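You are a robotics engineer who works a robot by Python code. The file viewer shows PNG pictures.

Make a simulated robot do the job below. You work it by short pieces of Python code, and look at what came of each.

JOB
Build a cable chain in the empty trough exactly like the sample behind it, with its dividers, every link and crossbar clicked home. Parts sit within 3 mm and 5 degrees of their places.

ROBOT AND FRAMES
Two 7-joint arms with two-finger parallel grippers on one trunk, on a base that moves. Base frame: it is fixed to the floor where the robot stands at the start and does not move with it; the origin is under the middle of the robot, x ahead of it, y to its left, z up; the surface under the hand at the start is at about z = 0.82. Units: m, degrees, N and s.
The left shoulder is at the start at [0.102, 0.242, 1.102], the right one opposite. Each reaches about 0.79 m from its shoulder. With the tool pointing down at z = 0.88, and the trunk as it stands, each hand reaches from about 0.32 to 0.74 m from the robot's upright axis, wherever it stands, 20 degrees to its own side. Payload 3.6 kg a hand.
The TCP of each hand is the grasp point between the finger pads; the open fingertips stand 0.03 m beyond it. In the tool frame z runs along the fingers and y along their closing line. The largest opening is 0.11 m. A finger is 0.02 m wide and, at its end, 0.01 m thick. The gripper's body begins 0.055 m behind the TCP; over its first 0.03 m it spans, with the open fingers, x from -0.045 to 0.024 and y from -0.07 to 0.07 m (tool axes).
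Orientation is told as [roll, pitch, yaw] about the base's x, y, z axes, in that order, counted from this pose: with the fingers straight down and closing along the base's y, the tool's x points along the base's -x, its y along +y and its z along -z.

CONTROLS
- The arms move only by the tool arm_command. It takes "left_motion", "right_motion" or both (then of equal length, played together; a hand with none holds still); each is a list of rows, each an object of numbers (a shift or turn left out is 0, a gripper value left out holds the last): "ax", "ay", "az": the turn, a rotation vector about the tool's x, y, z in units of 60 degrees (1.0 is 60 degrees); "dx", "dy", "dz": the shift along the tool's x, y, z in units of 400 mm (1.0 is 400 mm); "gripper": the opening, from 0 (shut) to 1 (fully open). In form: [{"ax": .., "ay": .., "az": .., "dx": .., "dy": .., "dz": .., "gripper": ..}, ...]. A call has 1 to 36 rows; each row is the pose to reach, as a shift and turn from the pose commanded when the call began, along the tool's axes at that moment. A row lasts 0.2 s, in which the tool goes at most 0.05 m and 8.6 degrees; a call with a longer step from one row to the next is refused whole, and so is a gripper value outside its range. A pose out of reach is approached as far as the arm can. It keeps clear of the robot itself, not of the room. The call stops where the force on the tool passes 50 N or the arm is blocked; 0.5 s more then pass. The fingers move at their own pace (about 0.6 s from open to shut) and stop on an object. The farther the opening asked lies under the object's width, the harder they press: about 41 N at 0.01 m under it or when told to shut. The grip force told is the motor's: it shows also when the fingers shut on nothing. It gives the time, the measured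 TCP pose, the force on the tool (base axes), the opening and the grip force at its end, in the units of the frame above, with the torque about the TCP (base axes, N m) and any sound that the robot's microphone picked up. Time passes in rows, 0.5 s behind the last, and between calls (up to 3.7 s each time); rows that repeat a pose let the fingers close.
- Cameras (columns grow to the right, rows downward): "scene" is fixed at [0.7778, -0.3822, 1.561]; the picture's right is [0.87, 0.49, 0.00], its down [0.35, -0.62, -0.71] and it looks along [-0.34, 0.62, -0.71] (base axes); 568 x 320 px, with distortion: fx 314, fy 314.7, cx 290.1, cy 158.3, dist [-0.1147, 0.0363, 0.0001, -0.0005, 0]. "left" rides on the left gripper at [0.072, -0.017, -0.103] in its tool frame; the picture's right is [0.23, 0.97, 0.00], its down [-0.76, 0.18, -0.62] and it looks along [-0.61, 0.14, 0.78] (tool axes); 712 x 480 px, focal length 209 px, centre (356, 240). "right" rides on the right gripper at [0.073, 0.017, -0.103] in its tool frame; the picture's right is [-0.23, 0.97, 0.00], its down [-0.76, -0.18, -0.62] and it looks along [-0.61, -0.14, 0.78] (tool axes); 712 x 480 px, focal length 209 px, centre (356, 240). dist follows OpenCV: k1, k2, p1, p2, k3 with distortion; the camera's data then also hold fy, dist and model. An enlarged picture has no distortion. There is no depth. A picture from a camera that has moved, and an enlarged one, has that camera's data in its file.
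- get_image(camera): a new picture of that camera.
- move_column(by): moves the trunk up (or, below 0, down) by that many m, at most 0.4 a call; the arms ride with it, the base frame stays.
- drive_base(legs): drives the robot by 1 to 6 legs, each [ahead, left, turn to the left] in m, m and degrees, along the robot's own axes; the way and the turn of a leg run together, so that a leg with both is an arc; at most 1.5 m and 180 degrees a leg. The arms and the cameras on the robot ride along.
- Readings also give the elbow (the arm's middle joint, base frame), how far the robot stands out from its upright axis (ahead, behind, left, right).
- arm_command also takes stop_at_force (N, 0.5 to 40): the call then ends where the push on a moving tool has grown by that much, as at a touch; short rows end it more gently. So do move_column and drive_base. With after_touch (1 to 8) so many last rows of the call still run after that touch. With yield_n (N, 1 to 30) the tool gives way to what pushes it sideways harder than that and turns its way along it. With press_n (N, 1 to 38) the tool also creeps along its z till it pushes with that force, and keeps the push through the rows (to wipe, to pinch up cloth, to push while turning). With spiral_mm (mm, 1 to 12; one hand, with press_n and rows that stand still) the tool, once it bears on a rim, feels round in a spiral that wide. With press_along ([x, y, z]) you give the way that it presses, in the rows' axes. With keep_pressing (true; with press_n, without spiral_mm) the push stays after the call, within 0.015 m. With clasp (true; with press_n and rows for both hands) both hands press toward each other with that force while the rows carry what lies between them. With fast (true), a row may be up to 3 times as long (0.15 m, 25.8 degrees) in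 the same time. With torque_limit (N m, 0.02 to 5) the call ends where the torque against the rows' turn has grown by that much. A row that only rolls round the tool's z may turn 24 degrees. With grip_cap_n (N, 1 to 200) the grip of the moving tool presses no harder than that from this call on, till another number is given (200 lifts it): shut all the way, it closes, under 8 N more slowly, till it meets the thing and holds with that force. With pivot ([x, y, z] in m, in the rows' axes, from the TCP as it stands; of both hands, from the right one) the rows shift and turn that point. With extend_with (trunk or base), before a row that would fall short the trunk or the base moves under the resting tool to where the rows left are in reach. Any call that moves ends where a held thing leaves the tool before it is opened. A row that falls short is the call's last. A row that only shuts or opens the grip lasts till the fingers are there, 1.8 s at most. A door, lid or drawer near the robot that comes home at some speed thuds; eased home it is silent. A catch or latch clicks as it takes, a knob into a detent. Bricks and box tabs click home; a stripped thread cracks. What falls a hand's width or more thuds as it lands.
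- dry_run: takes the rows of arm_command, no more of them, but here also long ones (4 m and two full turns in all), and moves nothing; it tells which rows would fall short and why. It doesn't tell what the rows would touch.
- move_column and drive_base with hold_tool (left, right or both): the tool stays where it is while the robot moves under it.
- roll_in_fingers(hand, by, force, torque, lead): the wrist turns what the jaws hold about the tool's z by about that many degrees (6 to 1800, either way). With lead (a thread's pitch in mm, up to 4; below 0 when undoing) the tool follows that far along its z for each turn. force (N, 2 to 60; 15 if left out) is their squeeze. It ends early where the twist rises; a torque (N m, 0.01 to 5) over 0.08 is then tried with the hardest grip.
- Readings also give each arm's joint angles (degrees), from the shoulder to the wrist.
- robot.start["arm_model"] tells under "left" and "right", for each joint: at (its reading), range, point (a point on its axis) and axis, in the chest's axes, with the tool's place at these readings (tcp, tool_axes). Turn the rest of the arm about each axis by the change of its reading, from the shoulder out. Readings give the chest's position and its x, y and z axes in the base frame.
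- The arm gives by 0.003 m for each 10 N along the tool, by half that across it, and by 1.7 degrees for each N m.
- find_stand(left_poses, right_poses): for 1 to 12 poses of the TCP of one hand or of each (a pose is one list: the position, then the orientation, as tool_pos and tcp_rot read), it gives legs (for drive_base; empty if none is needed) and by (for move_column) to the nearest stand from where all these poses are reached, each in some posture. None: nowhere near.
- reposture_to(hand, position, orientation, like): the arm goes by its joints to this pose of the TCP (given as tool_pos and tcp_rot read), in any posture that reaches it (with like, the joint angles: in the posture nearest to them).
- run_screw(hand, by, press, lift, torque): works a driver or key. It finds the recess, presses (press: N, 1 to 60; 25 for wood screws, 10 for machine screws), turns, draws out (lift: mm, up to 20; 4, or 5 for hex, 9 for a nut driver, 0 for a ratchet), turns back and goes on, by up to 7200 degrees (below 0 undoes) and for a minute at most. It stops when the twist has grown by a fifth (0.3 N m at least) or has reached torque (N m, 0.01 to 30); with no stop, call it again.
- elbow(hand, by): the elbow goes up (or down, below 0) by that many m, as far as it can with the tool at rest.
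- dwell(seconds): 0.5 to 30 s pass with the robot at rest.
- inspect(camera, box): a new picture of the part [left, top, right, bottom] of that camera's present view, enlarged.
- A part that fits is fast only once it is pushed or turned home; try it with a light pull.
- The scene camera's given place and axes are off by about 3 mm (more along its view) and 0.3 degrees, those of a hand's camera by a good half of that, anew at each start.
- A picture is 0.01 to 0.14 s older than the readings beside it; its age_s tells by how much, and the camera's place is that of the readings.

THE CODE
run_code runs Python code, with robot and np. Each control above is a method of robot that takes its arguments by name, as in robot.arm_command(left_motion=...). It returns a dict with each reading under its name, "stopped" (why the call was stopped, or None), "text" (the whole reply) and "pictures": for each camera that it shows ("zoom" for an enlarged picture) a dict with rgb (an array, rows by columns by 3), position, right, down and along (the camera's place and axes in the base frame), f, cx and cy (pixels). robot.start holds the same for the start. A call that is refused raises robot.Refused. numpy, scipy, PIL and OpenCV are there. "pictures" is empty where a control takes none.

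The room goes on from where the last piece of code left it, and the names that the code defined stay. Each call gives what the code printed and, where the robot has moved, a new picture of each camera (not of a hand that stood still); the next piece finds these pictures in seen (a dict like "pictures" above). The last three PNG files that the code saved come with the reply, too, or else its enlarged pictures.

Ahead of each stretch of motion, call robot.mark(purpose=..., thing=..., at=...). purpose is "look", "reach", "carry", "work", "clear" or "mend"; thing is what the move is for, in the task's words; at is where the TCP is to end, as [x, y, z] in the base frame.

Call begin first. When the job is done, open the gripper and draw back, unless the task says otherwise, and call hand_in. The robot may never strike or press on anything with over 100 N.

Request:
begin()

```text
The code runs in /workdir/runs/start0.
clock: 0.0
left_tool_pos: [0.4279, 0.3616, 1.0729]
left_tcp_rot: [0.0, 0.0, 0.1]
left_contact_force: [0.2, -0.6, -0.7]
left_ft_torque: [0.0, -0.03, -0.01]
left_finger_gap: 0.1102
left_finger_force: 0.0
left_joint angles: [127.0, 72.2, -86.3, 113.6, 164.5, -143.5, 101.6]
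left_elbow: [0.2133, 0.5292, 1.1559]
right_tool_pos: [0.4014, -0.0928, 1.1021]
right_tcp_rot: [-0.1, 0.1, 0.1]
right_contact_force: [0.1, 0.3, 0.0]
right_ft_torque: [0.02, -0.01, 0.01]
right_finger_gap: 0.1101
right_finger_force: 0.1
right_joint angles: [136.5, 30.3, -90.2, 112.9, -95.4, 115.2, -134.5]
right_elbow: [0.3392, -0.3747, 1.2556]
trunk travel left (down, up): [-0.22, 0.543]
robot x, y, heading: [-0.0015, 0.0012, 0.0]
stands out: [0.482, 0.277, 0.597, 0.431]
chest position: [0.0883, -0.0007, 1.1066]
chest axes: [[0.9722, 0.0, -0.2341], [0.0, 1.0, -0.0001], [0.2341, 0.0001, 0.9722]]
at 0 s; pictures: scene, right, left
```

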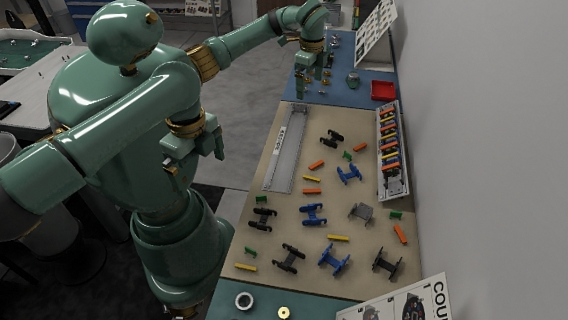

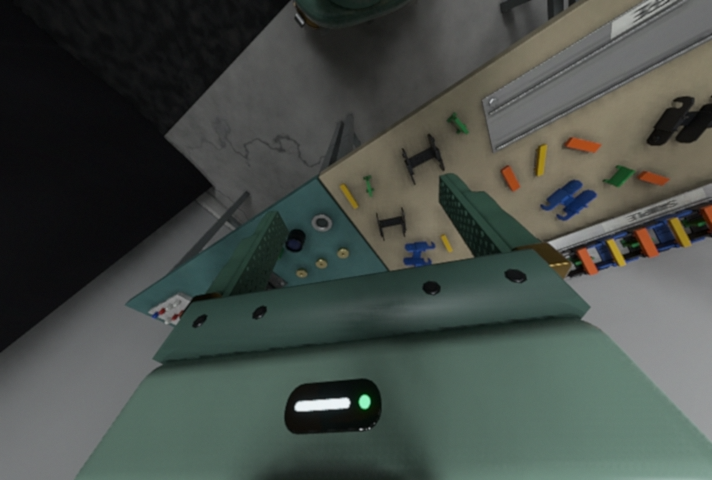

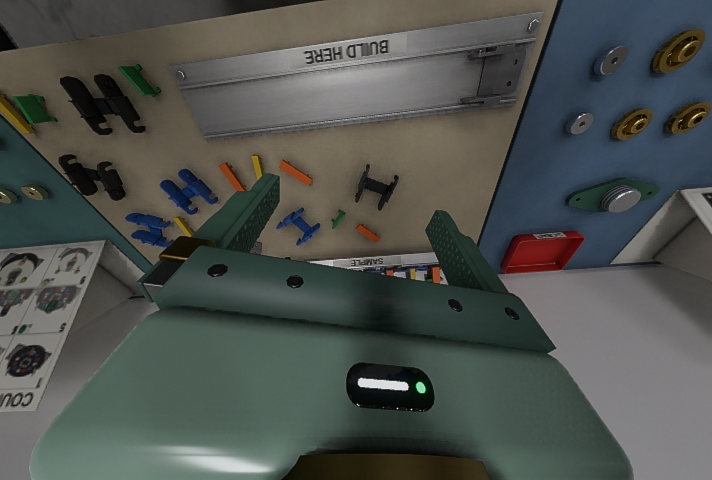

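```python
import json
from PIL import Image
print(robot.start.keys())
for k,v in robot.start['pictures'].items():
    print(k,{a:(b if a!='rgb' else b.shape) for a,b in v.items()})
print(json.dumps(robot.start['arm_model']))
r=robot.inspect(camera='scene',box=[350,90,440,210])
print(r['text'])
print({a:(b if a!='rgb' else b.shape) for a,b in r['pictures']['zoom'].items()})
r2=robot.inspect(camera='scene',box=[225,180,425,300])
r3=robot.inspect(camera='scene',box=[250,90,400,210])
```

```text
dict_keys(['stopped', 'text', 'clock', 'left_tool_pos', 'left_tcp_rot', 'left_contact_force', 'left_ft_torque', 'left_finger_gap', 'left_finger_force', 'left_joint angles', 'left_elbow', 'right_tool_pos', 'right_tcp_rot', 'right_contact_force', 'right_ft_torque', 'right_finger_gap', 'right_finger_force', 'right_joint angles', 'right_elbow', 'trunk travel left (down, up)', 'robot x, y, heading', 'stands out', 'chest position', 'chest axes', 'pictures', 'arm_model'])
scene {'position': array([ 0.7778, -0.3822,  1.561 ]), 'right': array([0.8733, 0.4872, 0.    ]), 'down': array([ 0.3451, -0.6184, -0.706 ]), 'along': array([-0.344 ,  0.6165, -0.7082]), 'f': 314.0, 'cx': 290.1, 'cy': 158.3, 'fy': 314.7, 'dist': array([-1.147e-01,  3.630e-02,  1.000e-04, -5.000e-04,  0.000e+00]), 'model': 'radial', 'age_s': 0.097, 'rgb': (320, 568, 3)}
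right {'position': array([ 0.328 , -0.0752,  1.207 ]), 'right': array([ 2.268e-01,  9.740e-01, -7.000e-04]), 'down': array([ 0.7628, -0.1771,  0.622 ]), 'along': array([ 0.6056, -0.1415, -0.7831]), 'f': 208.8, 'cx': 356.0, 'cy': 240.0, 'age_s': 0.097, 'rgb': (480, 712, 3)}
left {'position': array([0.356 , 0.3446, 1.1752]), 'right': array([-2.279e-01,  9.736e-01, -6.000e-04]), 'down': array([0.7618, 0.1787, 0.6227]), 'along': array([ 0.6063,  0.1415, -0.7825]), 'f': 208.8, 'cx': 356.0, 'cy': 240.0, 'age_s': 0.073, 'rgb': (480, 712, 3)}
{"left": {"at": [127.02, 72.21, -86.31, 113.6, 164.49, -143.5, 101.57], "range": [[-66.0, 170.0], [-23.0, 147.0], [-147.0, 147.0], [2.0, 144.0], [-164.0, 164.0], [-164.0, 164.0], [-172.0, 172.0]], "point": [[0.0136, 0.1735, -0.0011], [0.0136, 0.2416, -0.0011], [0.0364, 0.3307, 0.0162], [0.1103, 0.5298, 0.075], [0.1767, 0.4908, 0.1335], [0.2862, 0.3614, 0.2316], [0.2993, 0.3614, 0.1782]], "axis": [[0.0, -1.0, -0.0001], [-0.6068, -0.0001, 0.7949], [-0.2428, -0.9522, -0.1855], [0.6542, -0.0196, -0.756], [-0.5592, 0.6606, -0.501], [-0.9435, 0.1729, 0.2827], [-0.2392, 0.0002, 0.971]], "slides": [false, false, false, false, false, false, false], "tcp": [0.3316, 0.3614, 0.0471], "tool_axes": [[-0.971, -0.0009, -0.2392], [-0.0009, 1.0, -0.0004], [0.2392, -0.0002, -0.971]]}, "right": {"at": [136.52, 30.3, -90.15, 112.89, -95.45, 115.15, -134.52], "range": [[-66.0, 170.0], [-23.0, 147.0], [-147.0, 147.0], [2.0, 144.0], [-164.0, 164.0], [-164.0, 164.0], [-172.0, 172.0]], "point": [[0.0136, -0.1738, -0.0012], [0.0137, -0.2418, -0.0012], [0.0689, -0.2891, 0.0578], [0.208, -0.3741, 0.206], [0.236, -0.2865, 0.2356], [0.2537, -0.0923, 0.2538], [0.2668, -0.0923, 0.2004]], "axis": [[0.0, -1.0, -0.0001], [0.7297, 0.0001, -0.6838], [0.5904, -0.5046, 0.6299], [-0.7288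, 0.0022, 0.6848], [0.0899, 0.9916, 0.0926], [-0.4803, 0.607, -0.6331], [0.2387, -0.0001, -0.9711]], "slides": [false, false, false, false, false, false, false], "tcp": [0.299, -0.0923, 0.0693], "tool_axes": [[-0.9711, -0.0002, -0.2387], [-0.0002, 1.0, -0.0001], [0.2387, -0.0001, -0.9711]]}}
2.59 times; it has an f, cx and cy of its own
{'position': array([ 0.7778, -0.3822,  1.561 ]), 'right': array([0.8733, 0.4872, 0.    ]), 'down': array([ 0.3451, -0.6184, -0.706 ]), 'along': array([-0.344 ,  0.6165, -0.7082]), 'f': 812.0, 'cx': 6.1, 'cy': 181.7, 'age_s': 0.097, 'rgb': (319, 568, 3)}
at 0 s; pictures: 002_zoom.png, 003_zoom.png, 004_zoom.png
```

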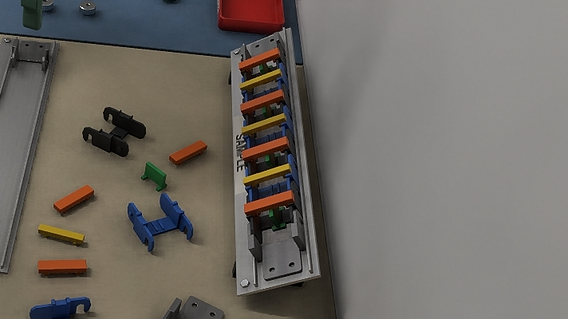

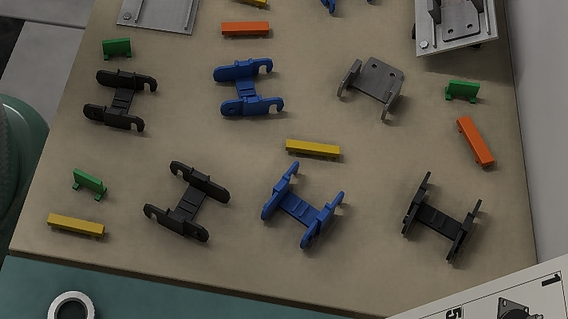

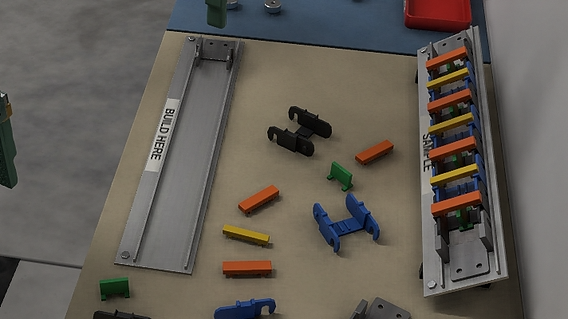

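```python
def zoom(cam,box,name=None,scale=2):
    r=robot.inspect(camera=cam,box=list(map(float,box)))
    p=r['pictures']['zoom']
    if name:
        im=Image.fromarray(p['rgb'])
        im=im.resize((int(im.width*scale),int(im.height*scale)),Image.LANCZOS); im.save(name+'.png')
    return p
z1=zoom('scene',[350,95,440,145],'a')
z2=zoom('scene',[350,130,440,180],'b')
z3=zoom('scene',[350,160,440,210],'c')
for z in (z1,z2,z3): print(z['f'],z['cx'],z['cy'],z['rgb'].shape)
```

```text
1888.8 -362.4 395.5 (319, 568, 3)
1897.9 -363.6 179.9 (319, 568, 3)
1892.4 -362.5 -5.8 (319, 568, 3)
at 0 s; pictures: a.png, b.png, c.png
```

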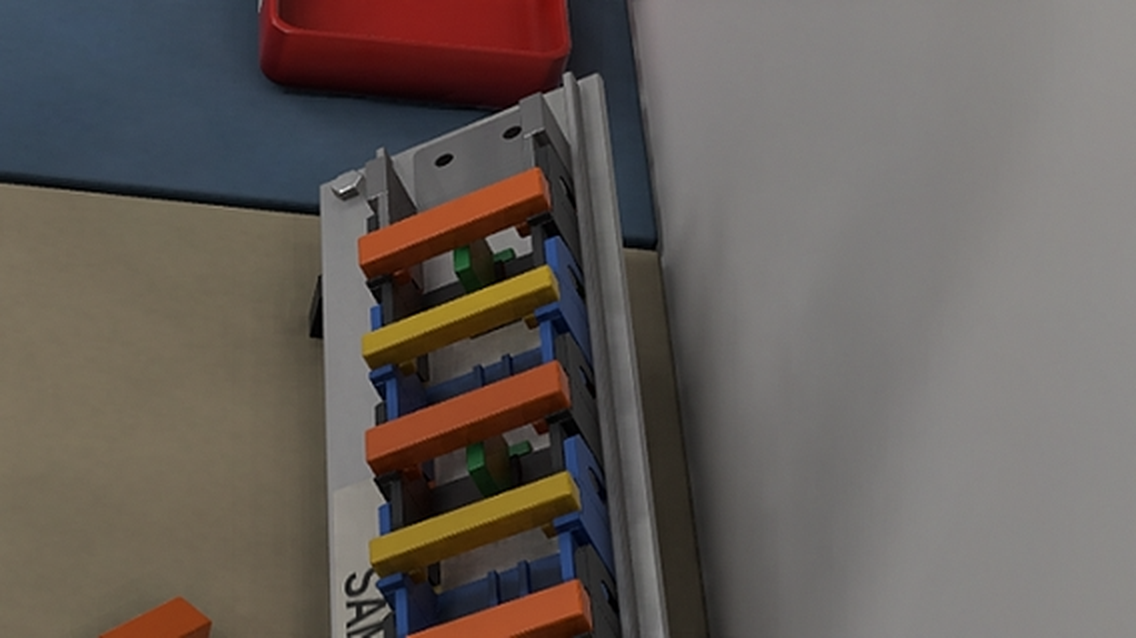

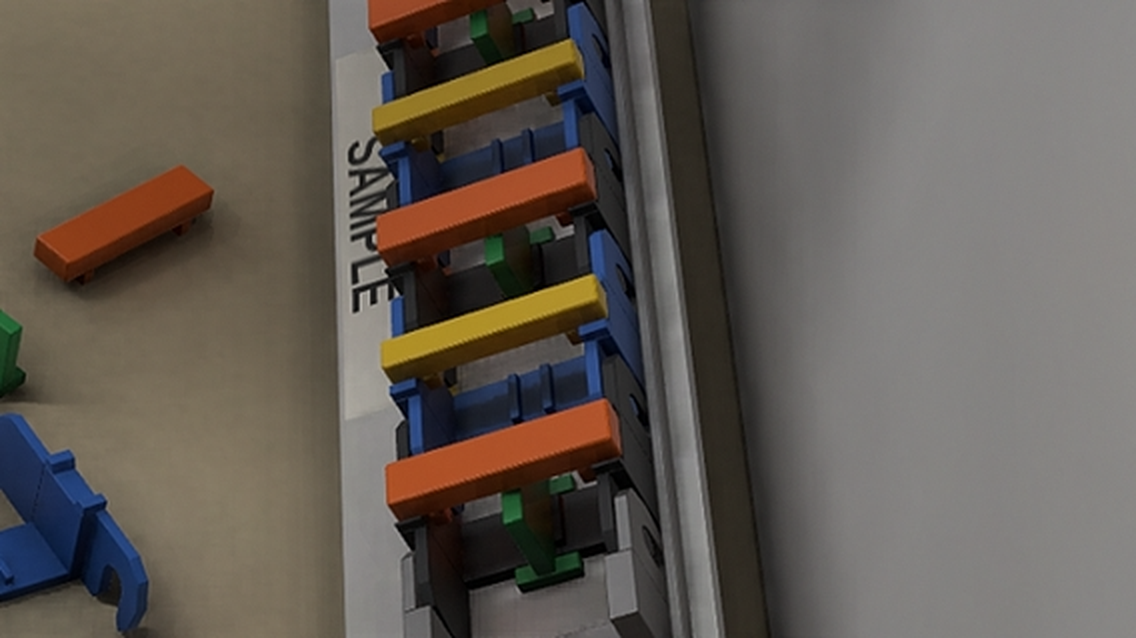

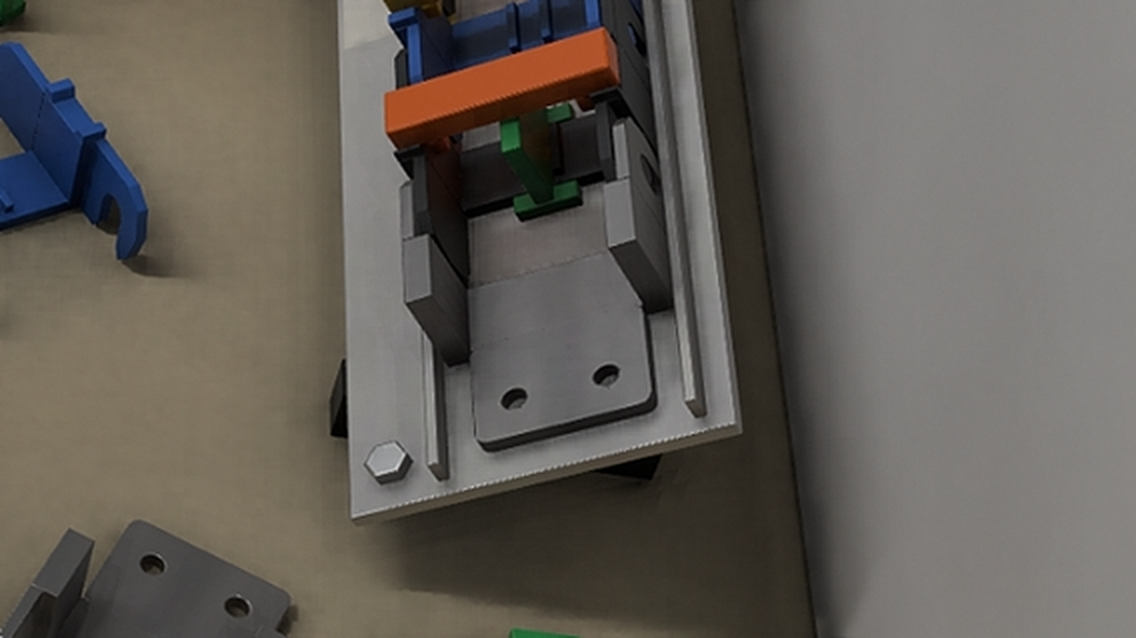

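```python
z1=zoom('scene',[235,195,335,245],'a')
z2=zoom('scene',[260,230,360,285],'b')
z3=zoom('scene',[330,195,420,285],'c')
```

```text
at 0 s; pictures: a.png, b.png, c.png
```

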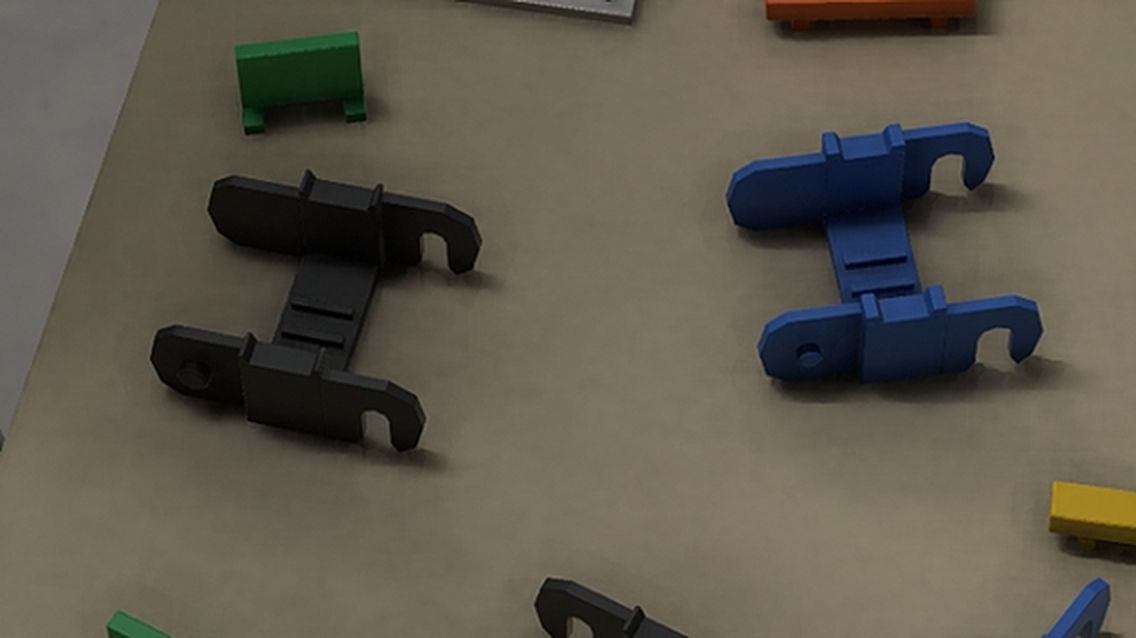

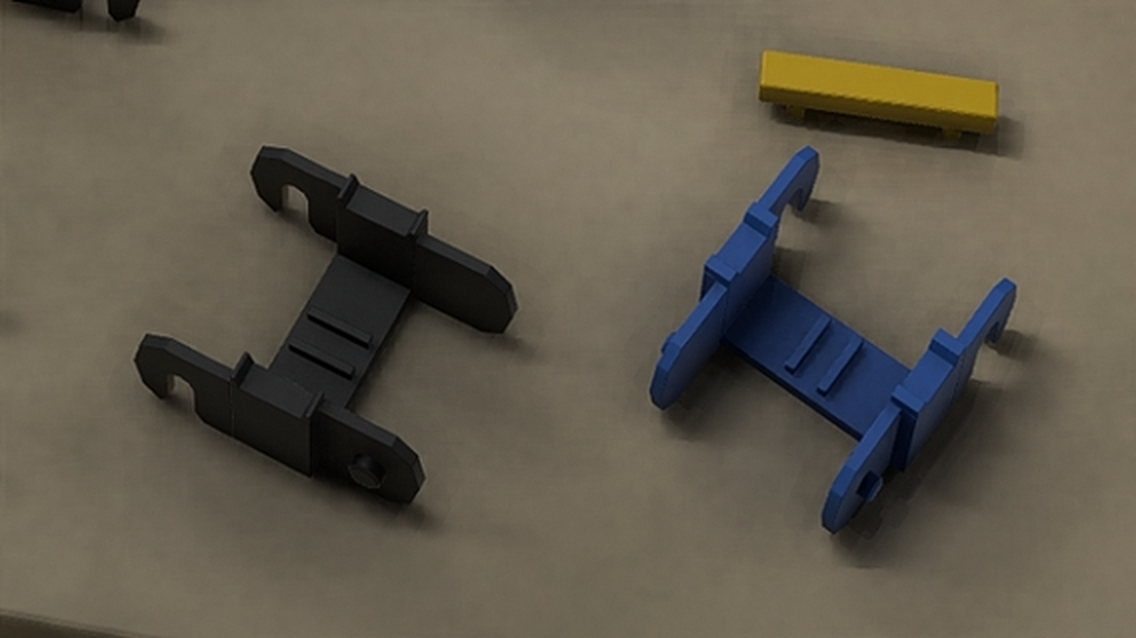

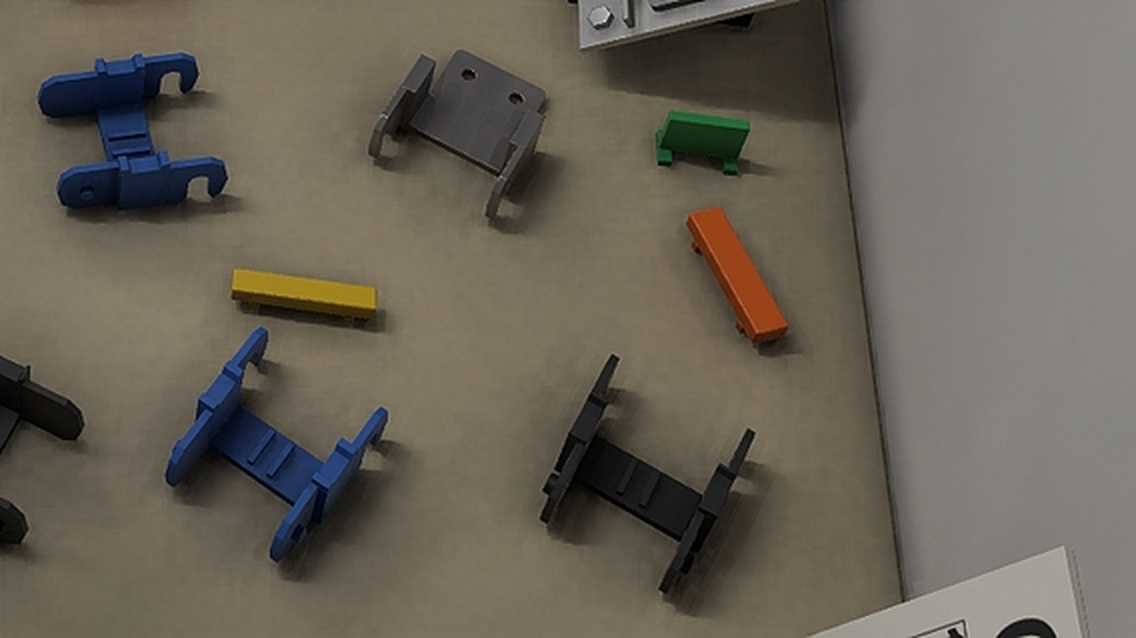

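```python
z1=zoom('left',[440,20,560,120],'a')
z2=zoom('left',[50,50,170,140],'b')
z3=zoom('left',[270,150,410,250],'c')
print(z1['f'],z1['rgb'].shape)
```

```text
1002.1 (480, 712, 3)
at 0 s; pictures: a.png, b.png, c.png
```

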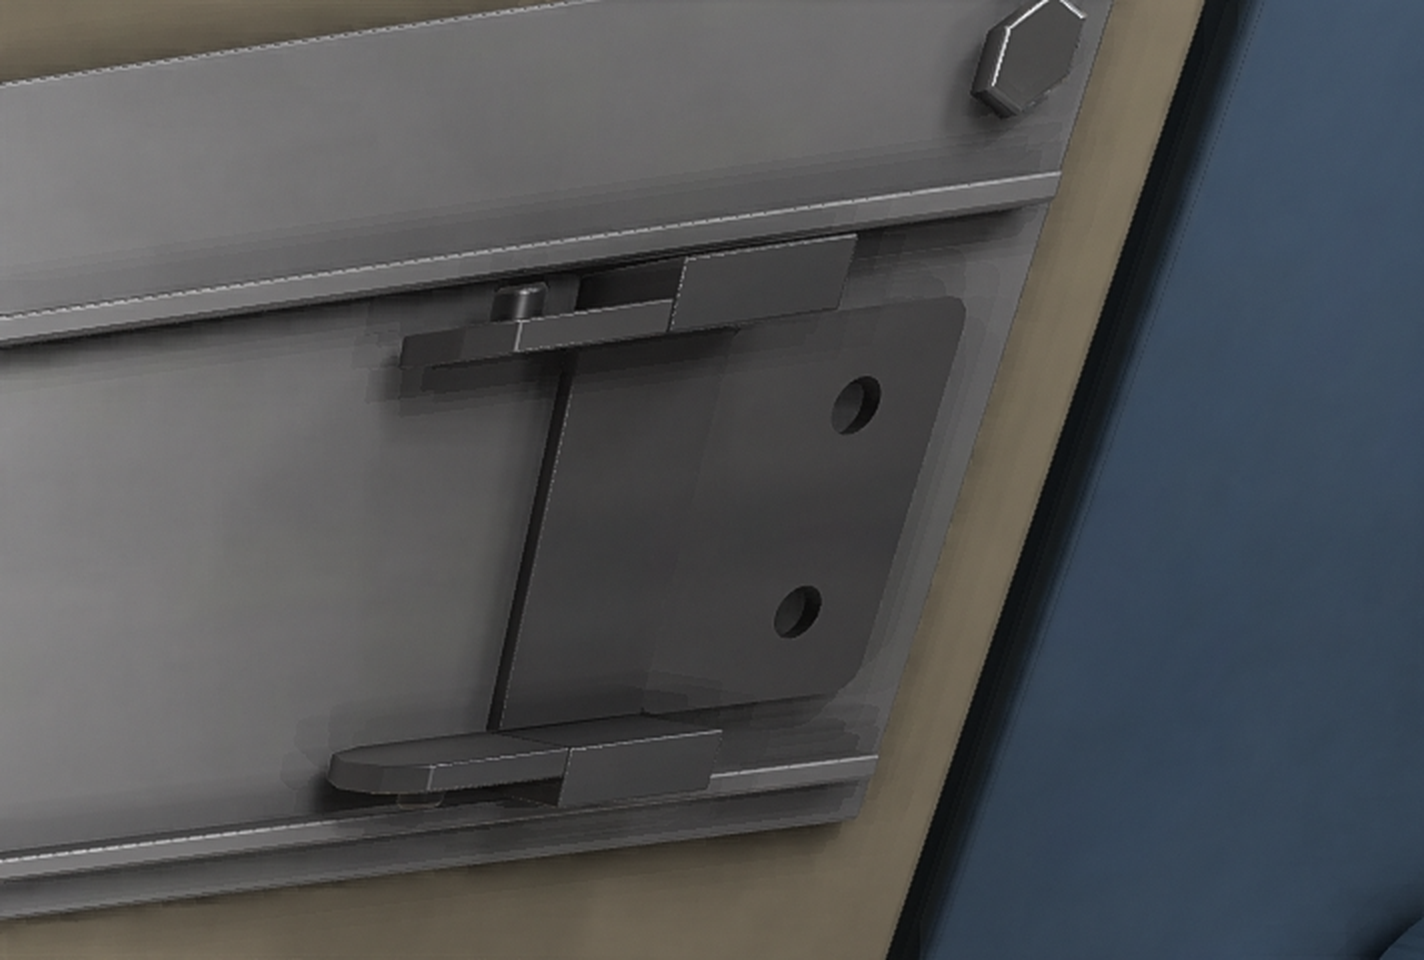

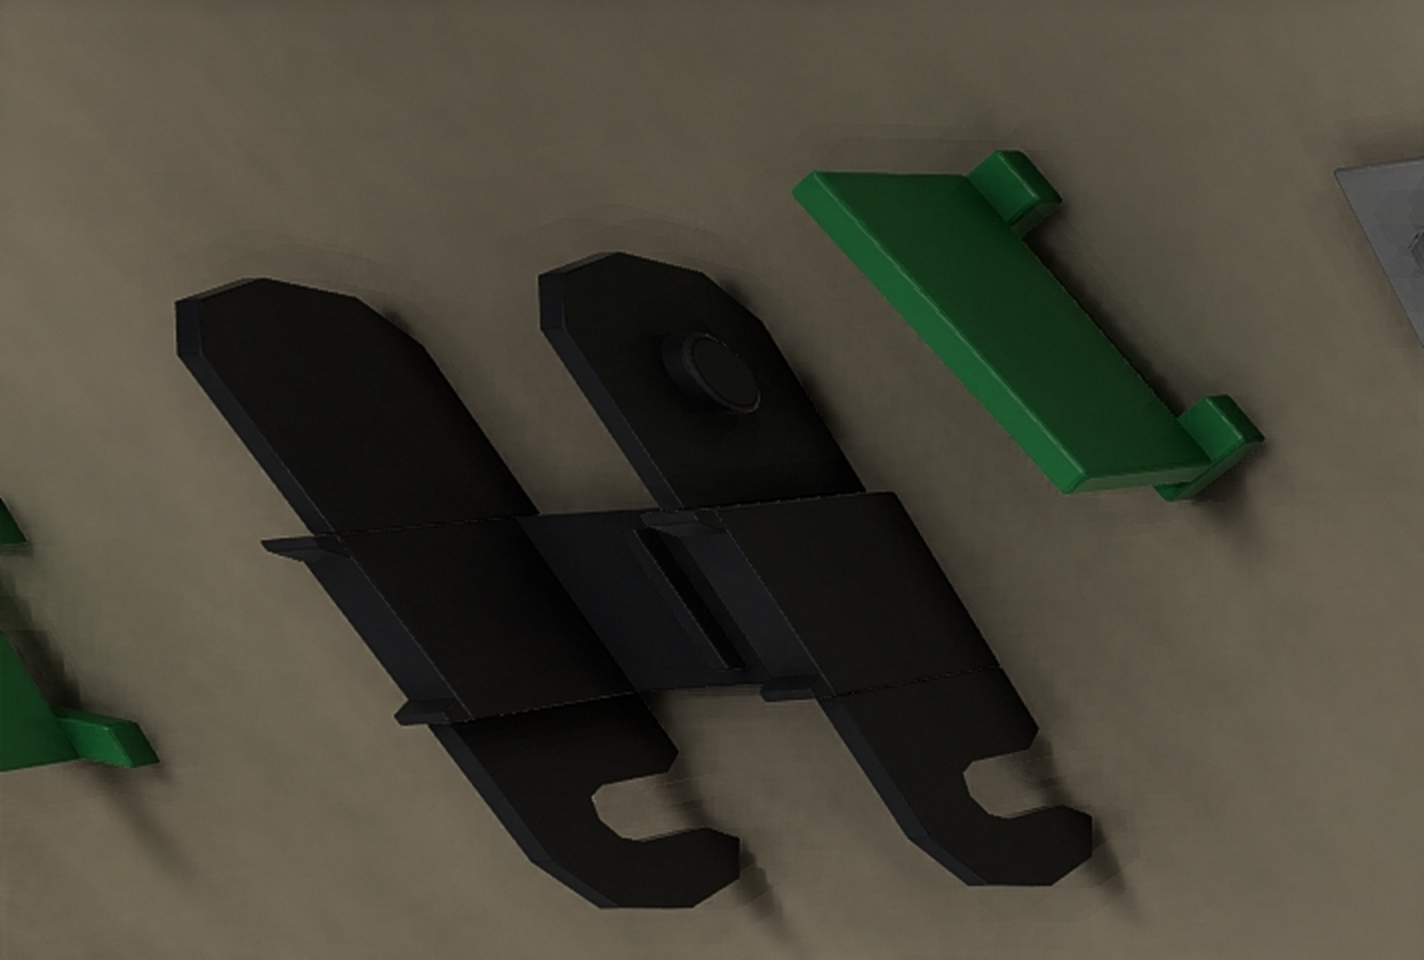

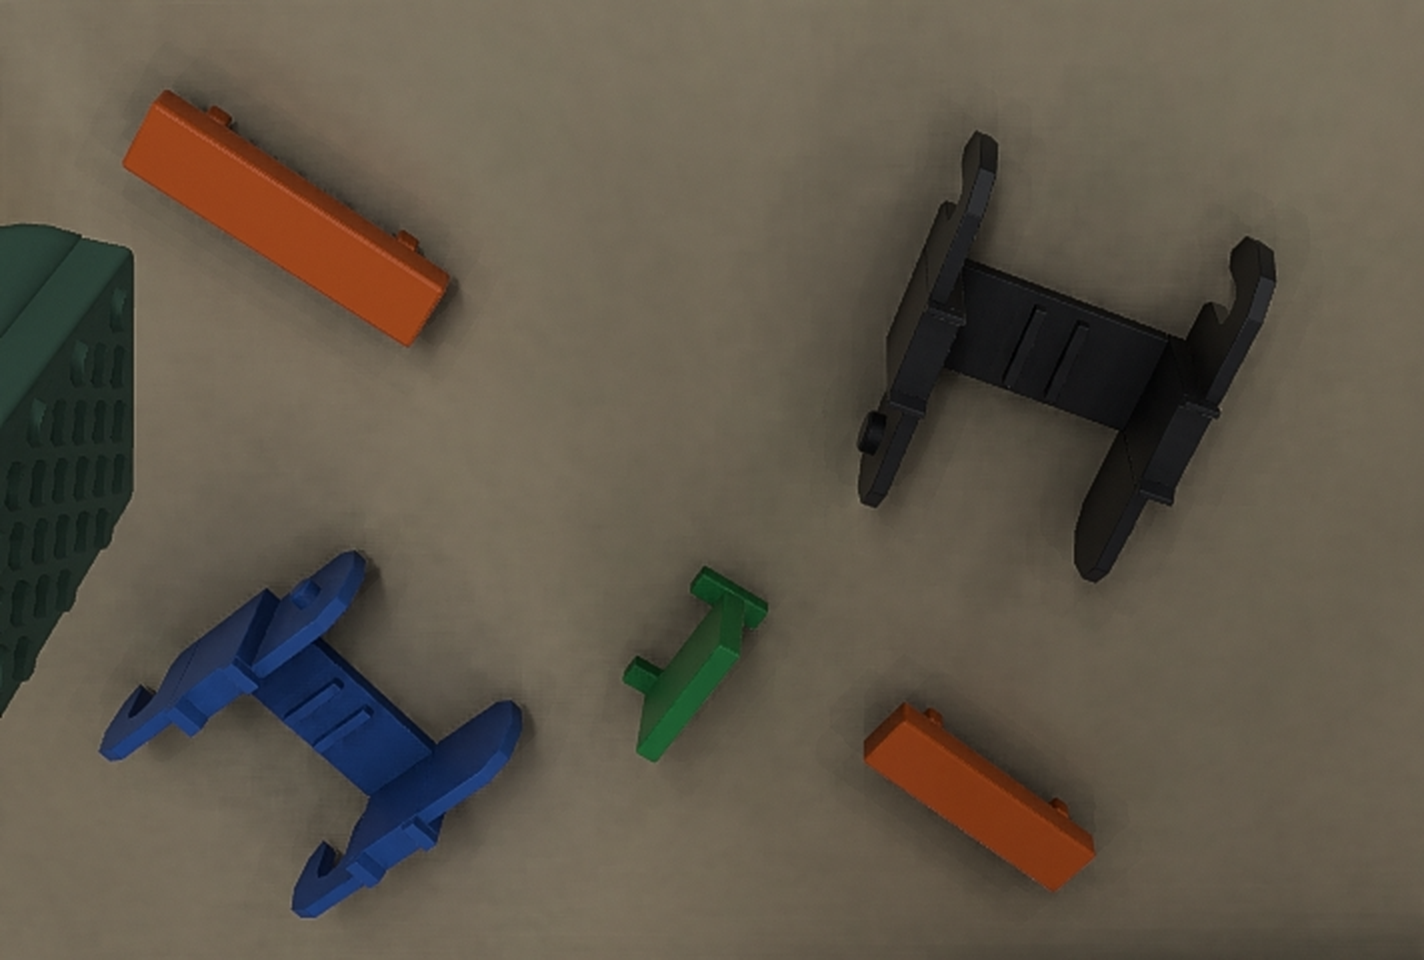

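```python
import cv2, time, pickle
from scipy.spatial.transform import Rotation as Rot
from scipy.optimize import least_squares
def proj(c,P):
    P=np.asarray(P,float); d=P-c['position']
    R=camR(c); q=d@R.T
    x=q[...,0]/q[...,2]; y=q[...,1]/q[...,2]
    if 'dist' in c and c['dist'] is not None:
        k1,k2,p1,p2,k3=c['dist']; r2=x*x+y*y; s=1+k1*r2+k2*r2**2+k3*r2**3
        x,y=x*s+2*p1*x*y+p2*(r2+2*x*x), y*s+p1*(r2+2*y*y)+2*p2*x*y
    return np.stack([c['f']*x+c['cx'],c.get('fy',c['f'])*y+c['cy']],-1)
def camR(c):
    R=np.array([c['right'],c['down'],c['along']],float)
    U,_,Vt=np.linalg.svd(R); return U@Vt
def ray(c,u,v):
    x=(u-c['cx'])/c['f']; y=(v-c['cy'])/c.get('fy',c['f'])
    if 'dist' in c and c['dist'] is not None:
        K=np.array([[c['f'],0,c['cx']],[0,c['fy'],c['cy']],[0,0,1.]])
        x,y=cv2.undistortPoints(np.array([[[u,v]]],float),K,np.array(c['dist']))[0,0]
    d=camR(c).T@np.array([x,y,1.]); return d/np.linalg.norm(d)
def onz(c,u,v,z):
    d=ray(c,u,v); return c['position']+d*(z-c['position'][2])/d[2]
def tri(obs):
    A=np.zeros((3,3));b=np.zeros(3)
    for c,u,v in obs:
        d=ray(c,u,v);M=np.eye(3)-np.outer(d,d);A+=M;b+=M@c['position']
    P=np.linalg.solve(A,b)
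    return P,[np.linalg.norm(np.cross(P-c['position'],ray(c,u,v))) for c,u,v in obs]
S0=robot.start['pictures']
def tiles(cam,box,step):
    out=[]
    for y in np.arange(box[1],box[3],step[1]):
        for x in np.arange(box[0],box[2],step[0]):
            W,H=(568,320) if cam=='scene' else (712,480)
            out.append(zoom(cam,[max(x-3,0),max(y-3,0),min(x+step[0]+3,W),min(y+step[1]+3,H)]))
    return out
t=time.time()
TS=tiles('scene',[215,90,435,310],[80,44])
TL=tiles('left',[0,0,560,290],[110,73])
TR=tiles('right',[330,0,712,290],[110,73])
print(time.time()-t,len(TS),len(TL),len(TR))
def ortho(T,x0,x1,y0,y1,z,res):
    # picture: up = +x, left=+y
    xs=np.arange(x1,x0,-res); ys=np.arange(y1,y0,-res)
    P=np.stack([*np.meshgrid(xs,ys,indexing='ij')],-1); P=np.concatenate([P,np.full(P.shape[:2]+(1,),z)],-1)
    out=np.zeros(P.shape,np.uint8); best=np.full(P.shape[:2],-1.)
    for c in T:
        uv=proj(c,P).astype(np.float32); h,w=c['rgb'].shape[:2]
        m=np.minimum(np.minimum(uv[...,0],w-1-uv[...,0]),np.minimum(uv[...,1],h-1-uv[...,1]))
        im=cv2.remap(c['rgb'],uv[...,0],uv[...,1],cv2.INTER_LINEAR)
        s=(m>best)&(m>=0); out[s]=im[s]; best[s]=m[s]
    return out
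def grid(im,x1,y1,res,step=0.05):
    im=im.copy();h,w=im.shape[:2]
    for x in np.arange(np.floor(x1/step)*step,x1-h*res,-step):
        r=int(round((x1-x)/res)); cv2.line(im,(0,r),(w,r),(255,255,255),1); cv2.putText(im,'%.2f'%x,(2,r-2),0,0.4,(255,255,0),1)
    for y in np.arange(np.floor(y1/step)*step,y1-w*res,-step):
        r=int(round((y1-y)/res)); cv2.line(im,(r,0),(r,h),(255,255,255),1); cv2.putText(im,'%.2f'%y,(r+2,12),0,0.4,(255,255,0),1)
    return im
for n,T in zip('abc',(TS,TL,TR)):
    im=ortho(T,0.30,0.85,-0.25,0.55,0.82,0.0006)
    Image.fromarray(cv2.addWeighted(im,0.7,grid(im,0.85,0.55,0.0006),0.3,0)).save(n+'.png')
```

```text
45.44358849525452 15 24 16
at 0 s; pictures: a.png, b.png, c.png
```

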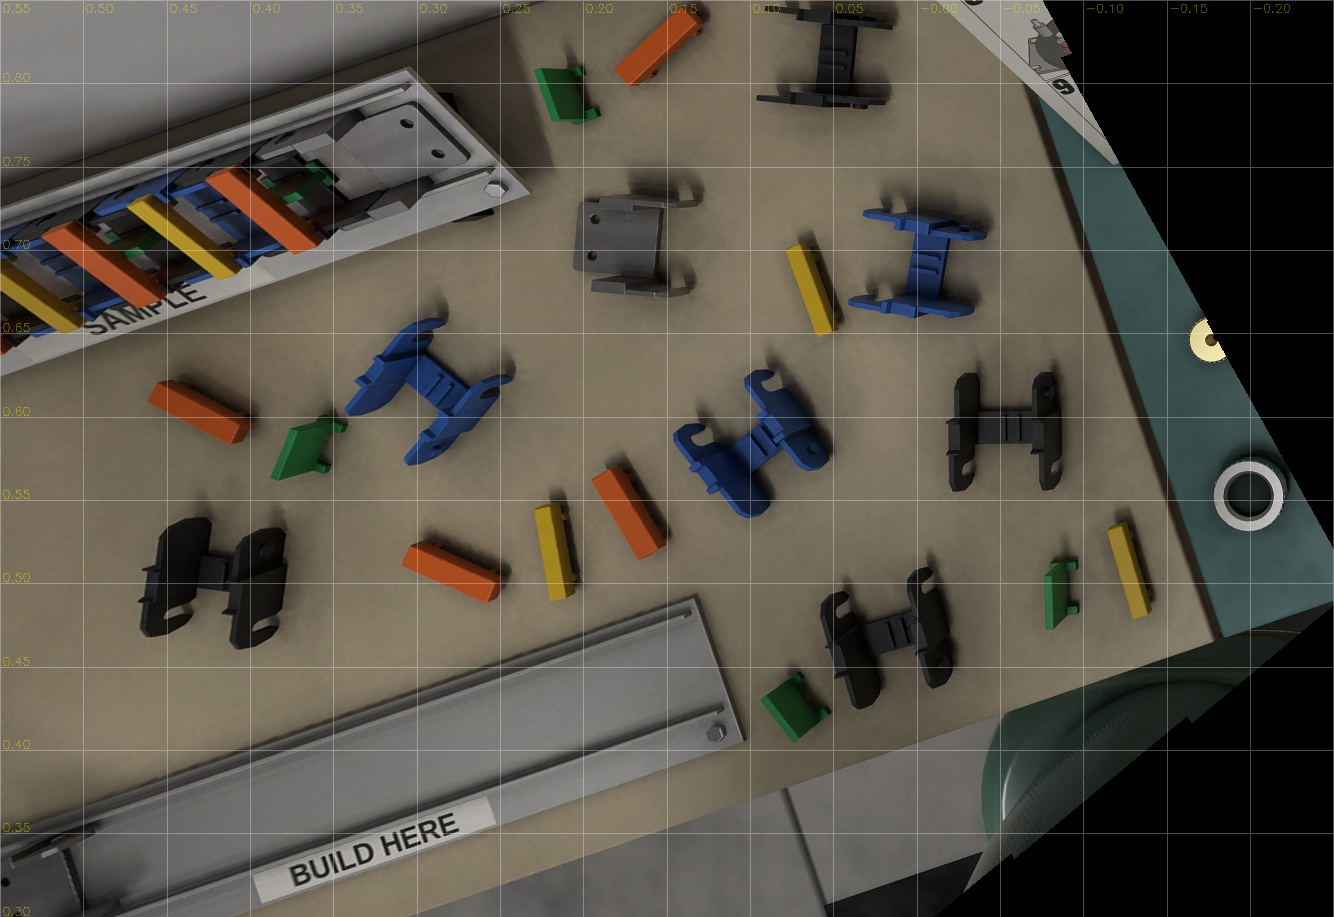

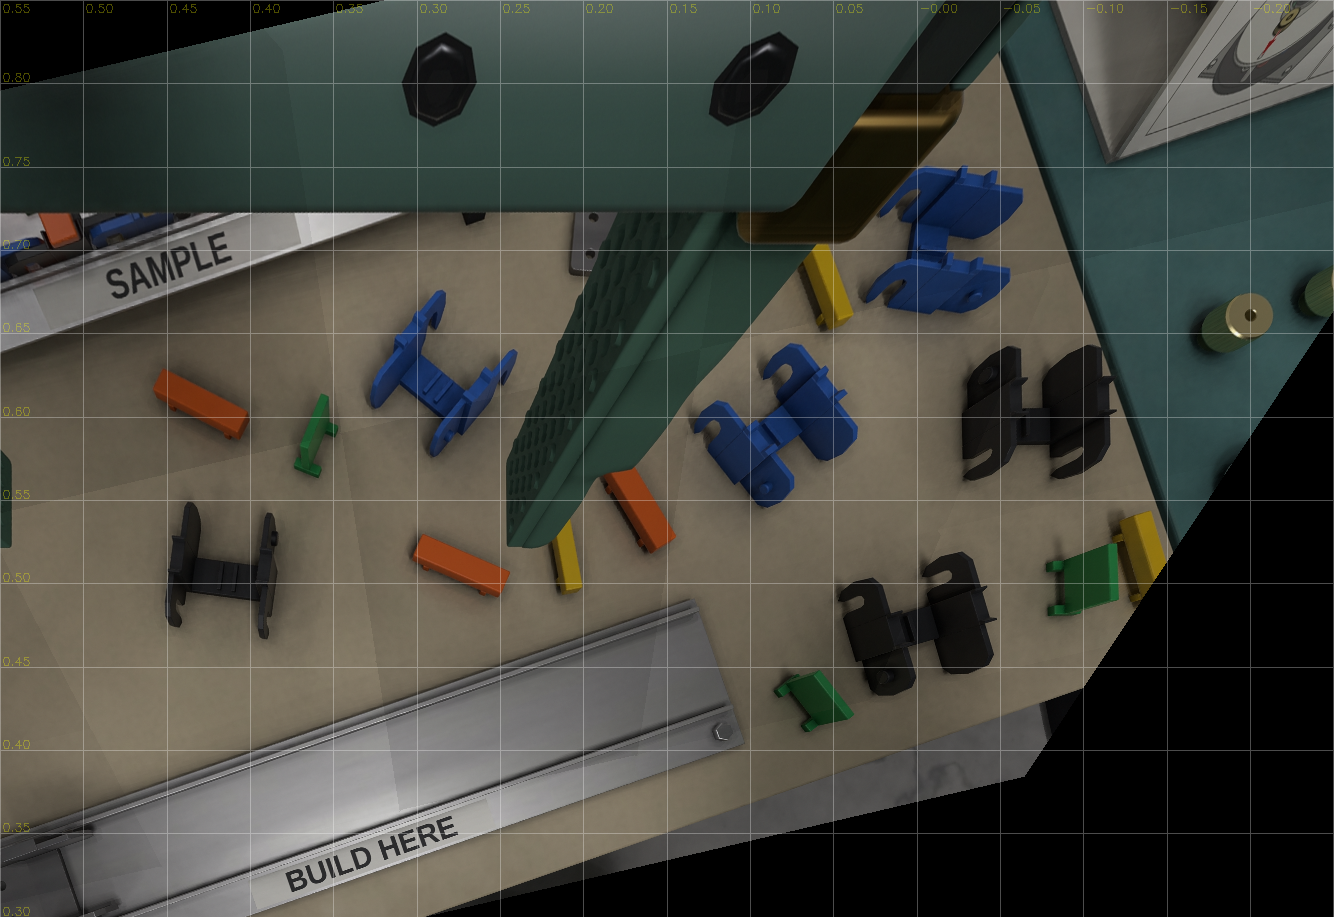

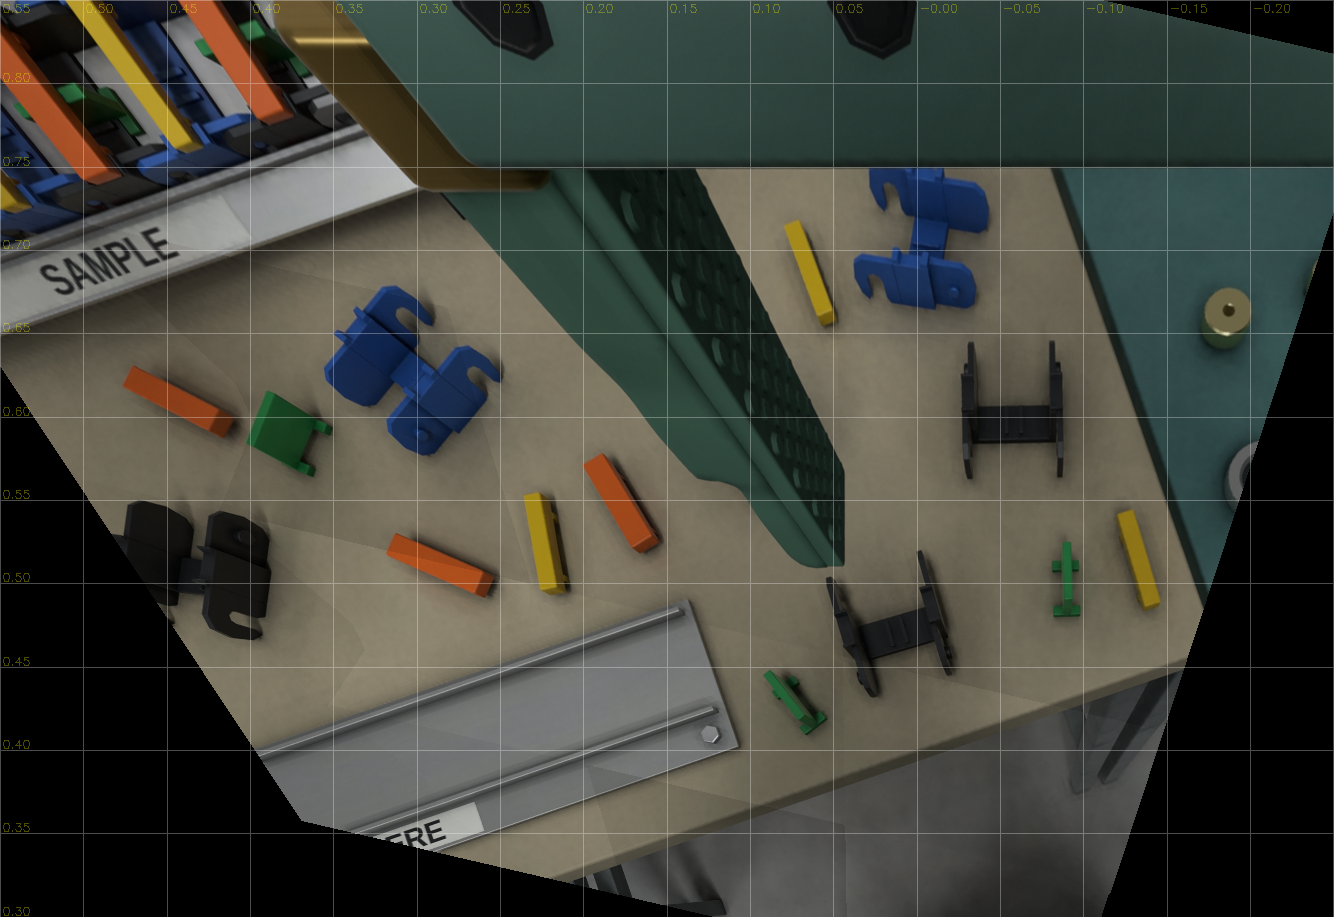

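```python
def vview(T,P,size=0.11,n=(900,700),up=np.array([0,0,1.]),gamma=0.6):
    c0=T[0];P=np.array(P,float);a=P-c0['position'];D=np.linalg.norm(a);a/=D
    r=np.cross(a,up);r/=np.linalg.norm(r);d=np.cross(a,r)
    f=n[0]*D/size
    c=dict(position=c0['position'],right=r,down=d,along=a,f=f,cx=n[0]/2,cy=n[1]/2)
    U,V=np.meshgrid(np.arange(n[0]),np.arange(n[1]))
    Q=c0['position']+a+((U-c['cx'])/f)[...,None]*r+((V-c['cy'])/f)[...,None]*d
    c['rgb']=sampleT(T,Q,gamma); return c
def sampleT(T,Q,gamma=1):
    out=np.zeros(Q.shape,np.uint8); best=np.full(Q.shape[:2],-1.)
    for c in T:
        uvs=proj(c,Q[::10,::10]); h,w=c['rgb'].shape[:2]
        if not ((uvs[...,0]>-30)&(uvs[...,0]<w+30)&(uvs[...,1]>-30)&(uvs[...,1]<h+30)).any(): continue
        uv=proj(c,Q).astype(np.float32)
        m=np.minimum(np.minimum(uv[...,0],w-1-uv[...,0]),np.minimum(uv[...,1],h-1-uv[...,1]))
        im=cv2.remap(c['rgb'],uv[...,0],uv[...,1],cv2.INTER_CUBIC)
        s=(m>best)&(m>=0); out[s]=im[s]; best[s]=m[s]
    if gamma!=1: out=(255*(out/255.)**gamma).astype(np.uint8)
    return out
def ticks(im,step=100):
    im=im.copy();h,w=im.shape[:2]
    for x in range(0,w,step):
        for y in range(0,h,step):
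            cv2.drawMarker(im,(x,y),(255,255,255),cv2.MARKER_CROSS,5,1)
    return im
def save(im,n): Image.fromarray(im).save(n+'.png')
vs=vview(TS,[0.58,0.085,0.832]); vl=vview(TL,[0.58,0.085,0.832]); vr=vview(TR,[0.62,0.29,0.832])
save(vs['rgb'],'a');save(vl['rgb'],'b');save(vr['rgb'],'c')
```

```text
at 0 s; pictures: a.png, b.png, c.png
```

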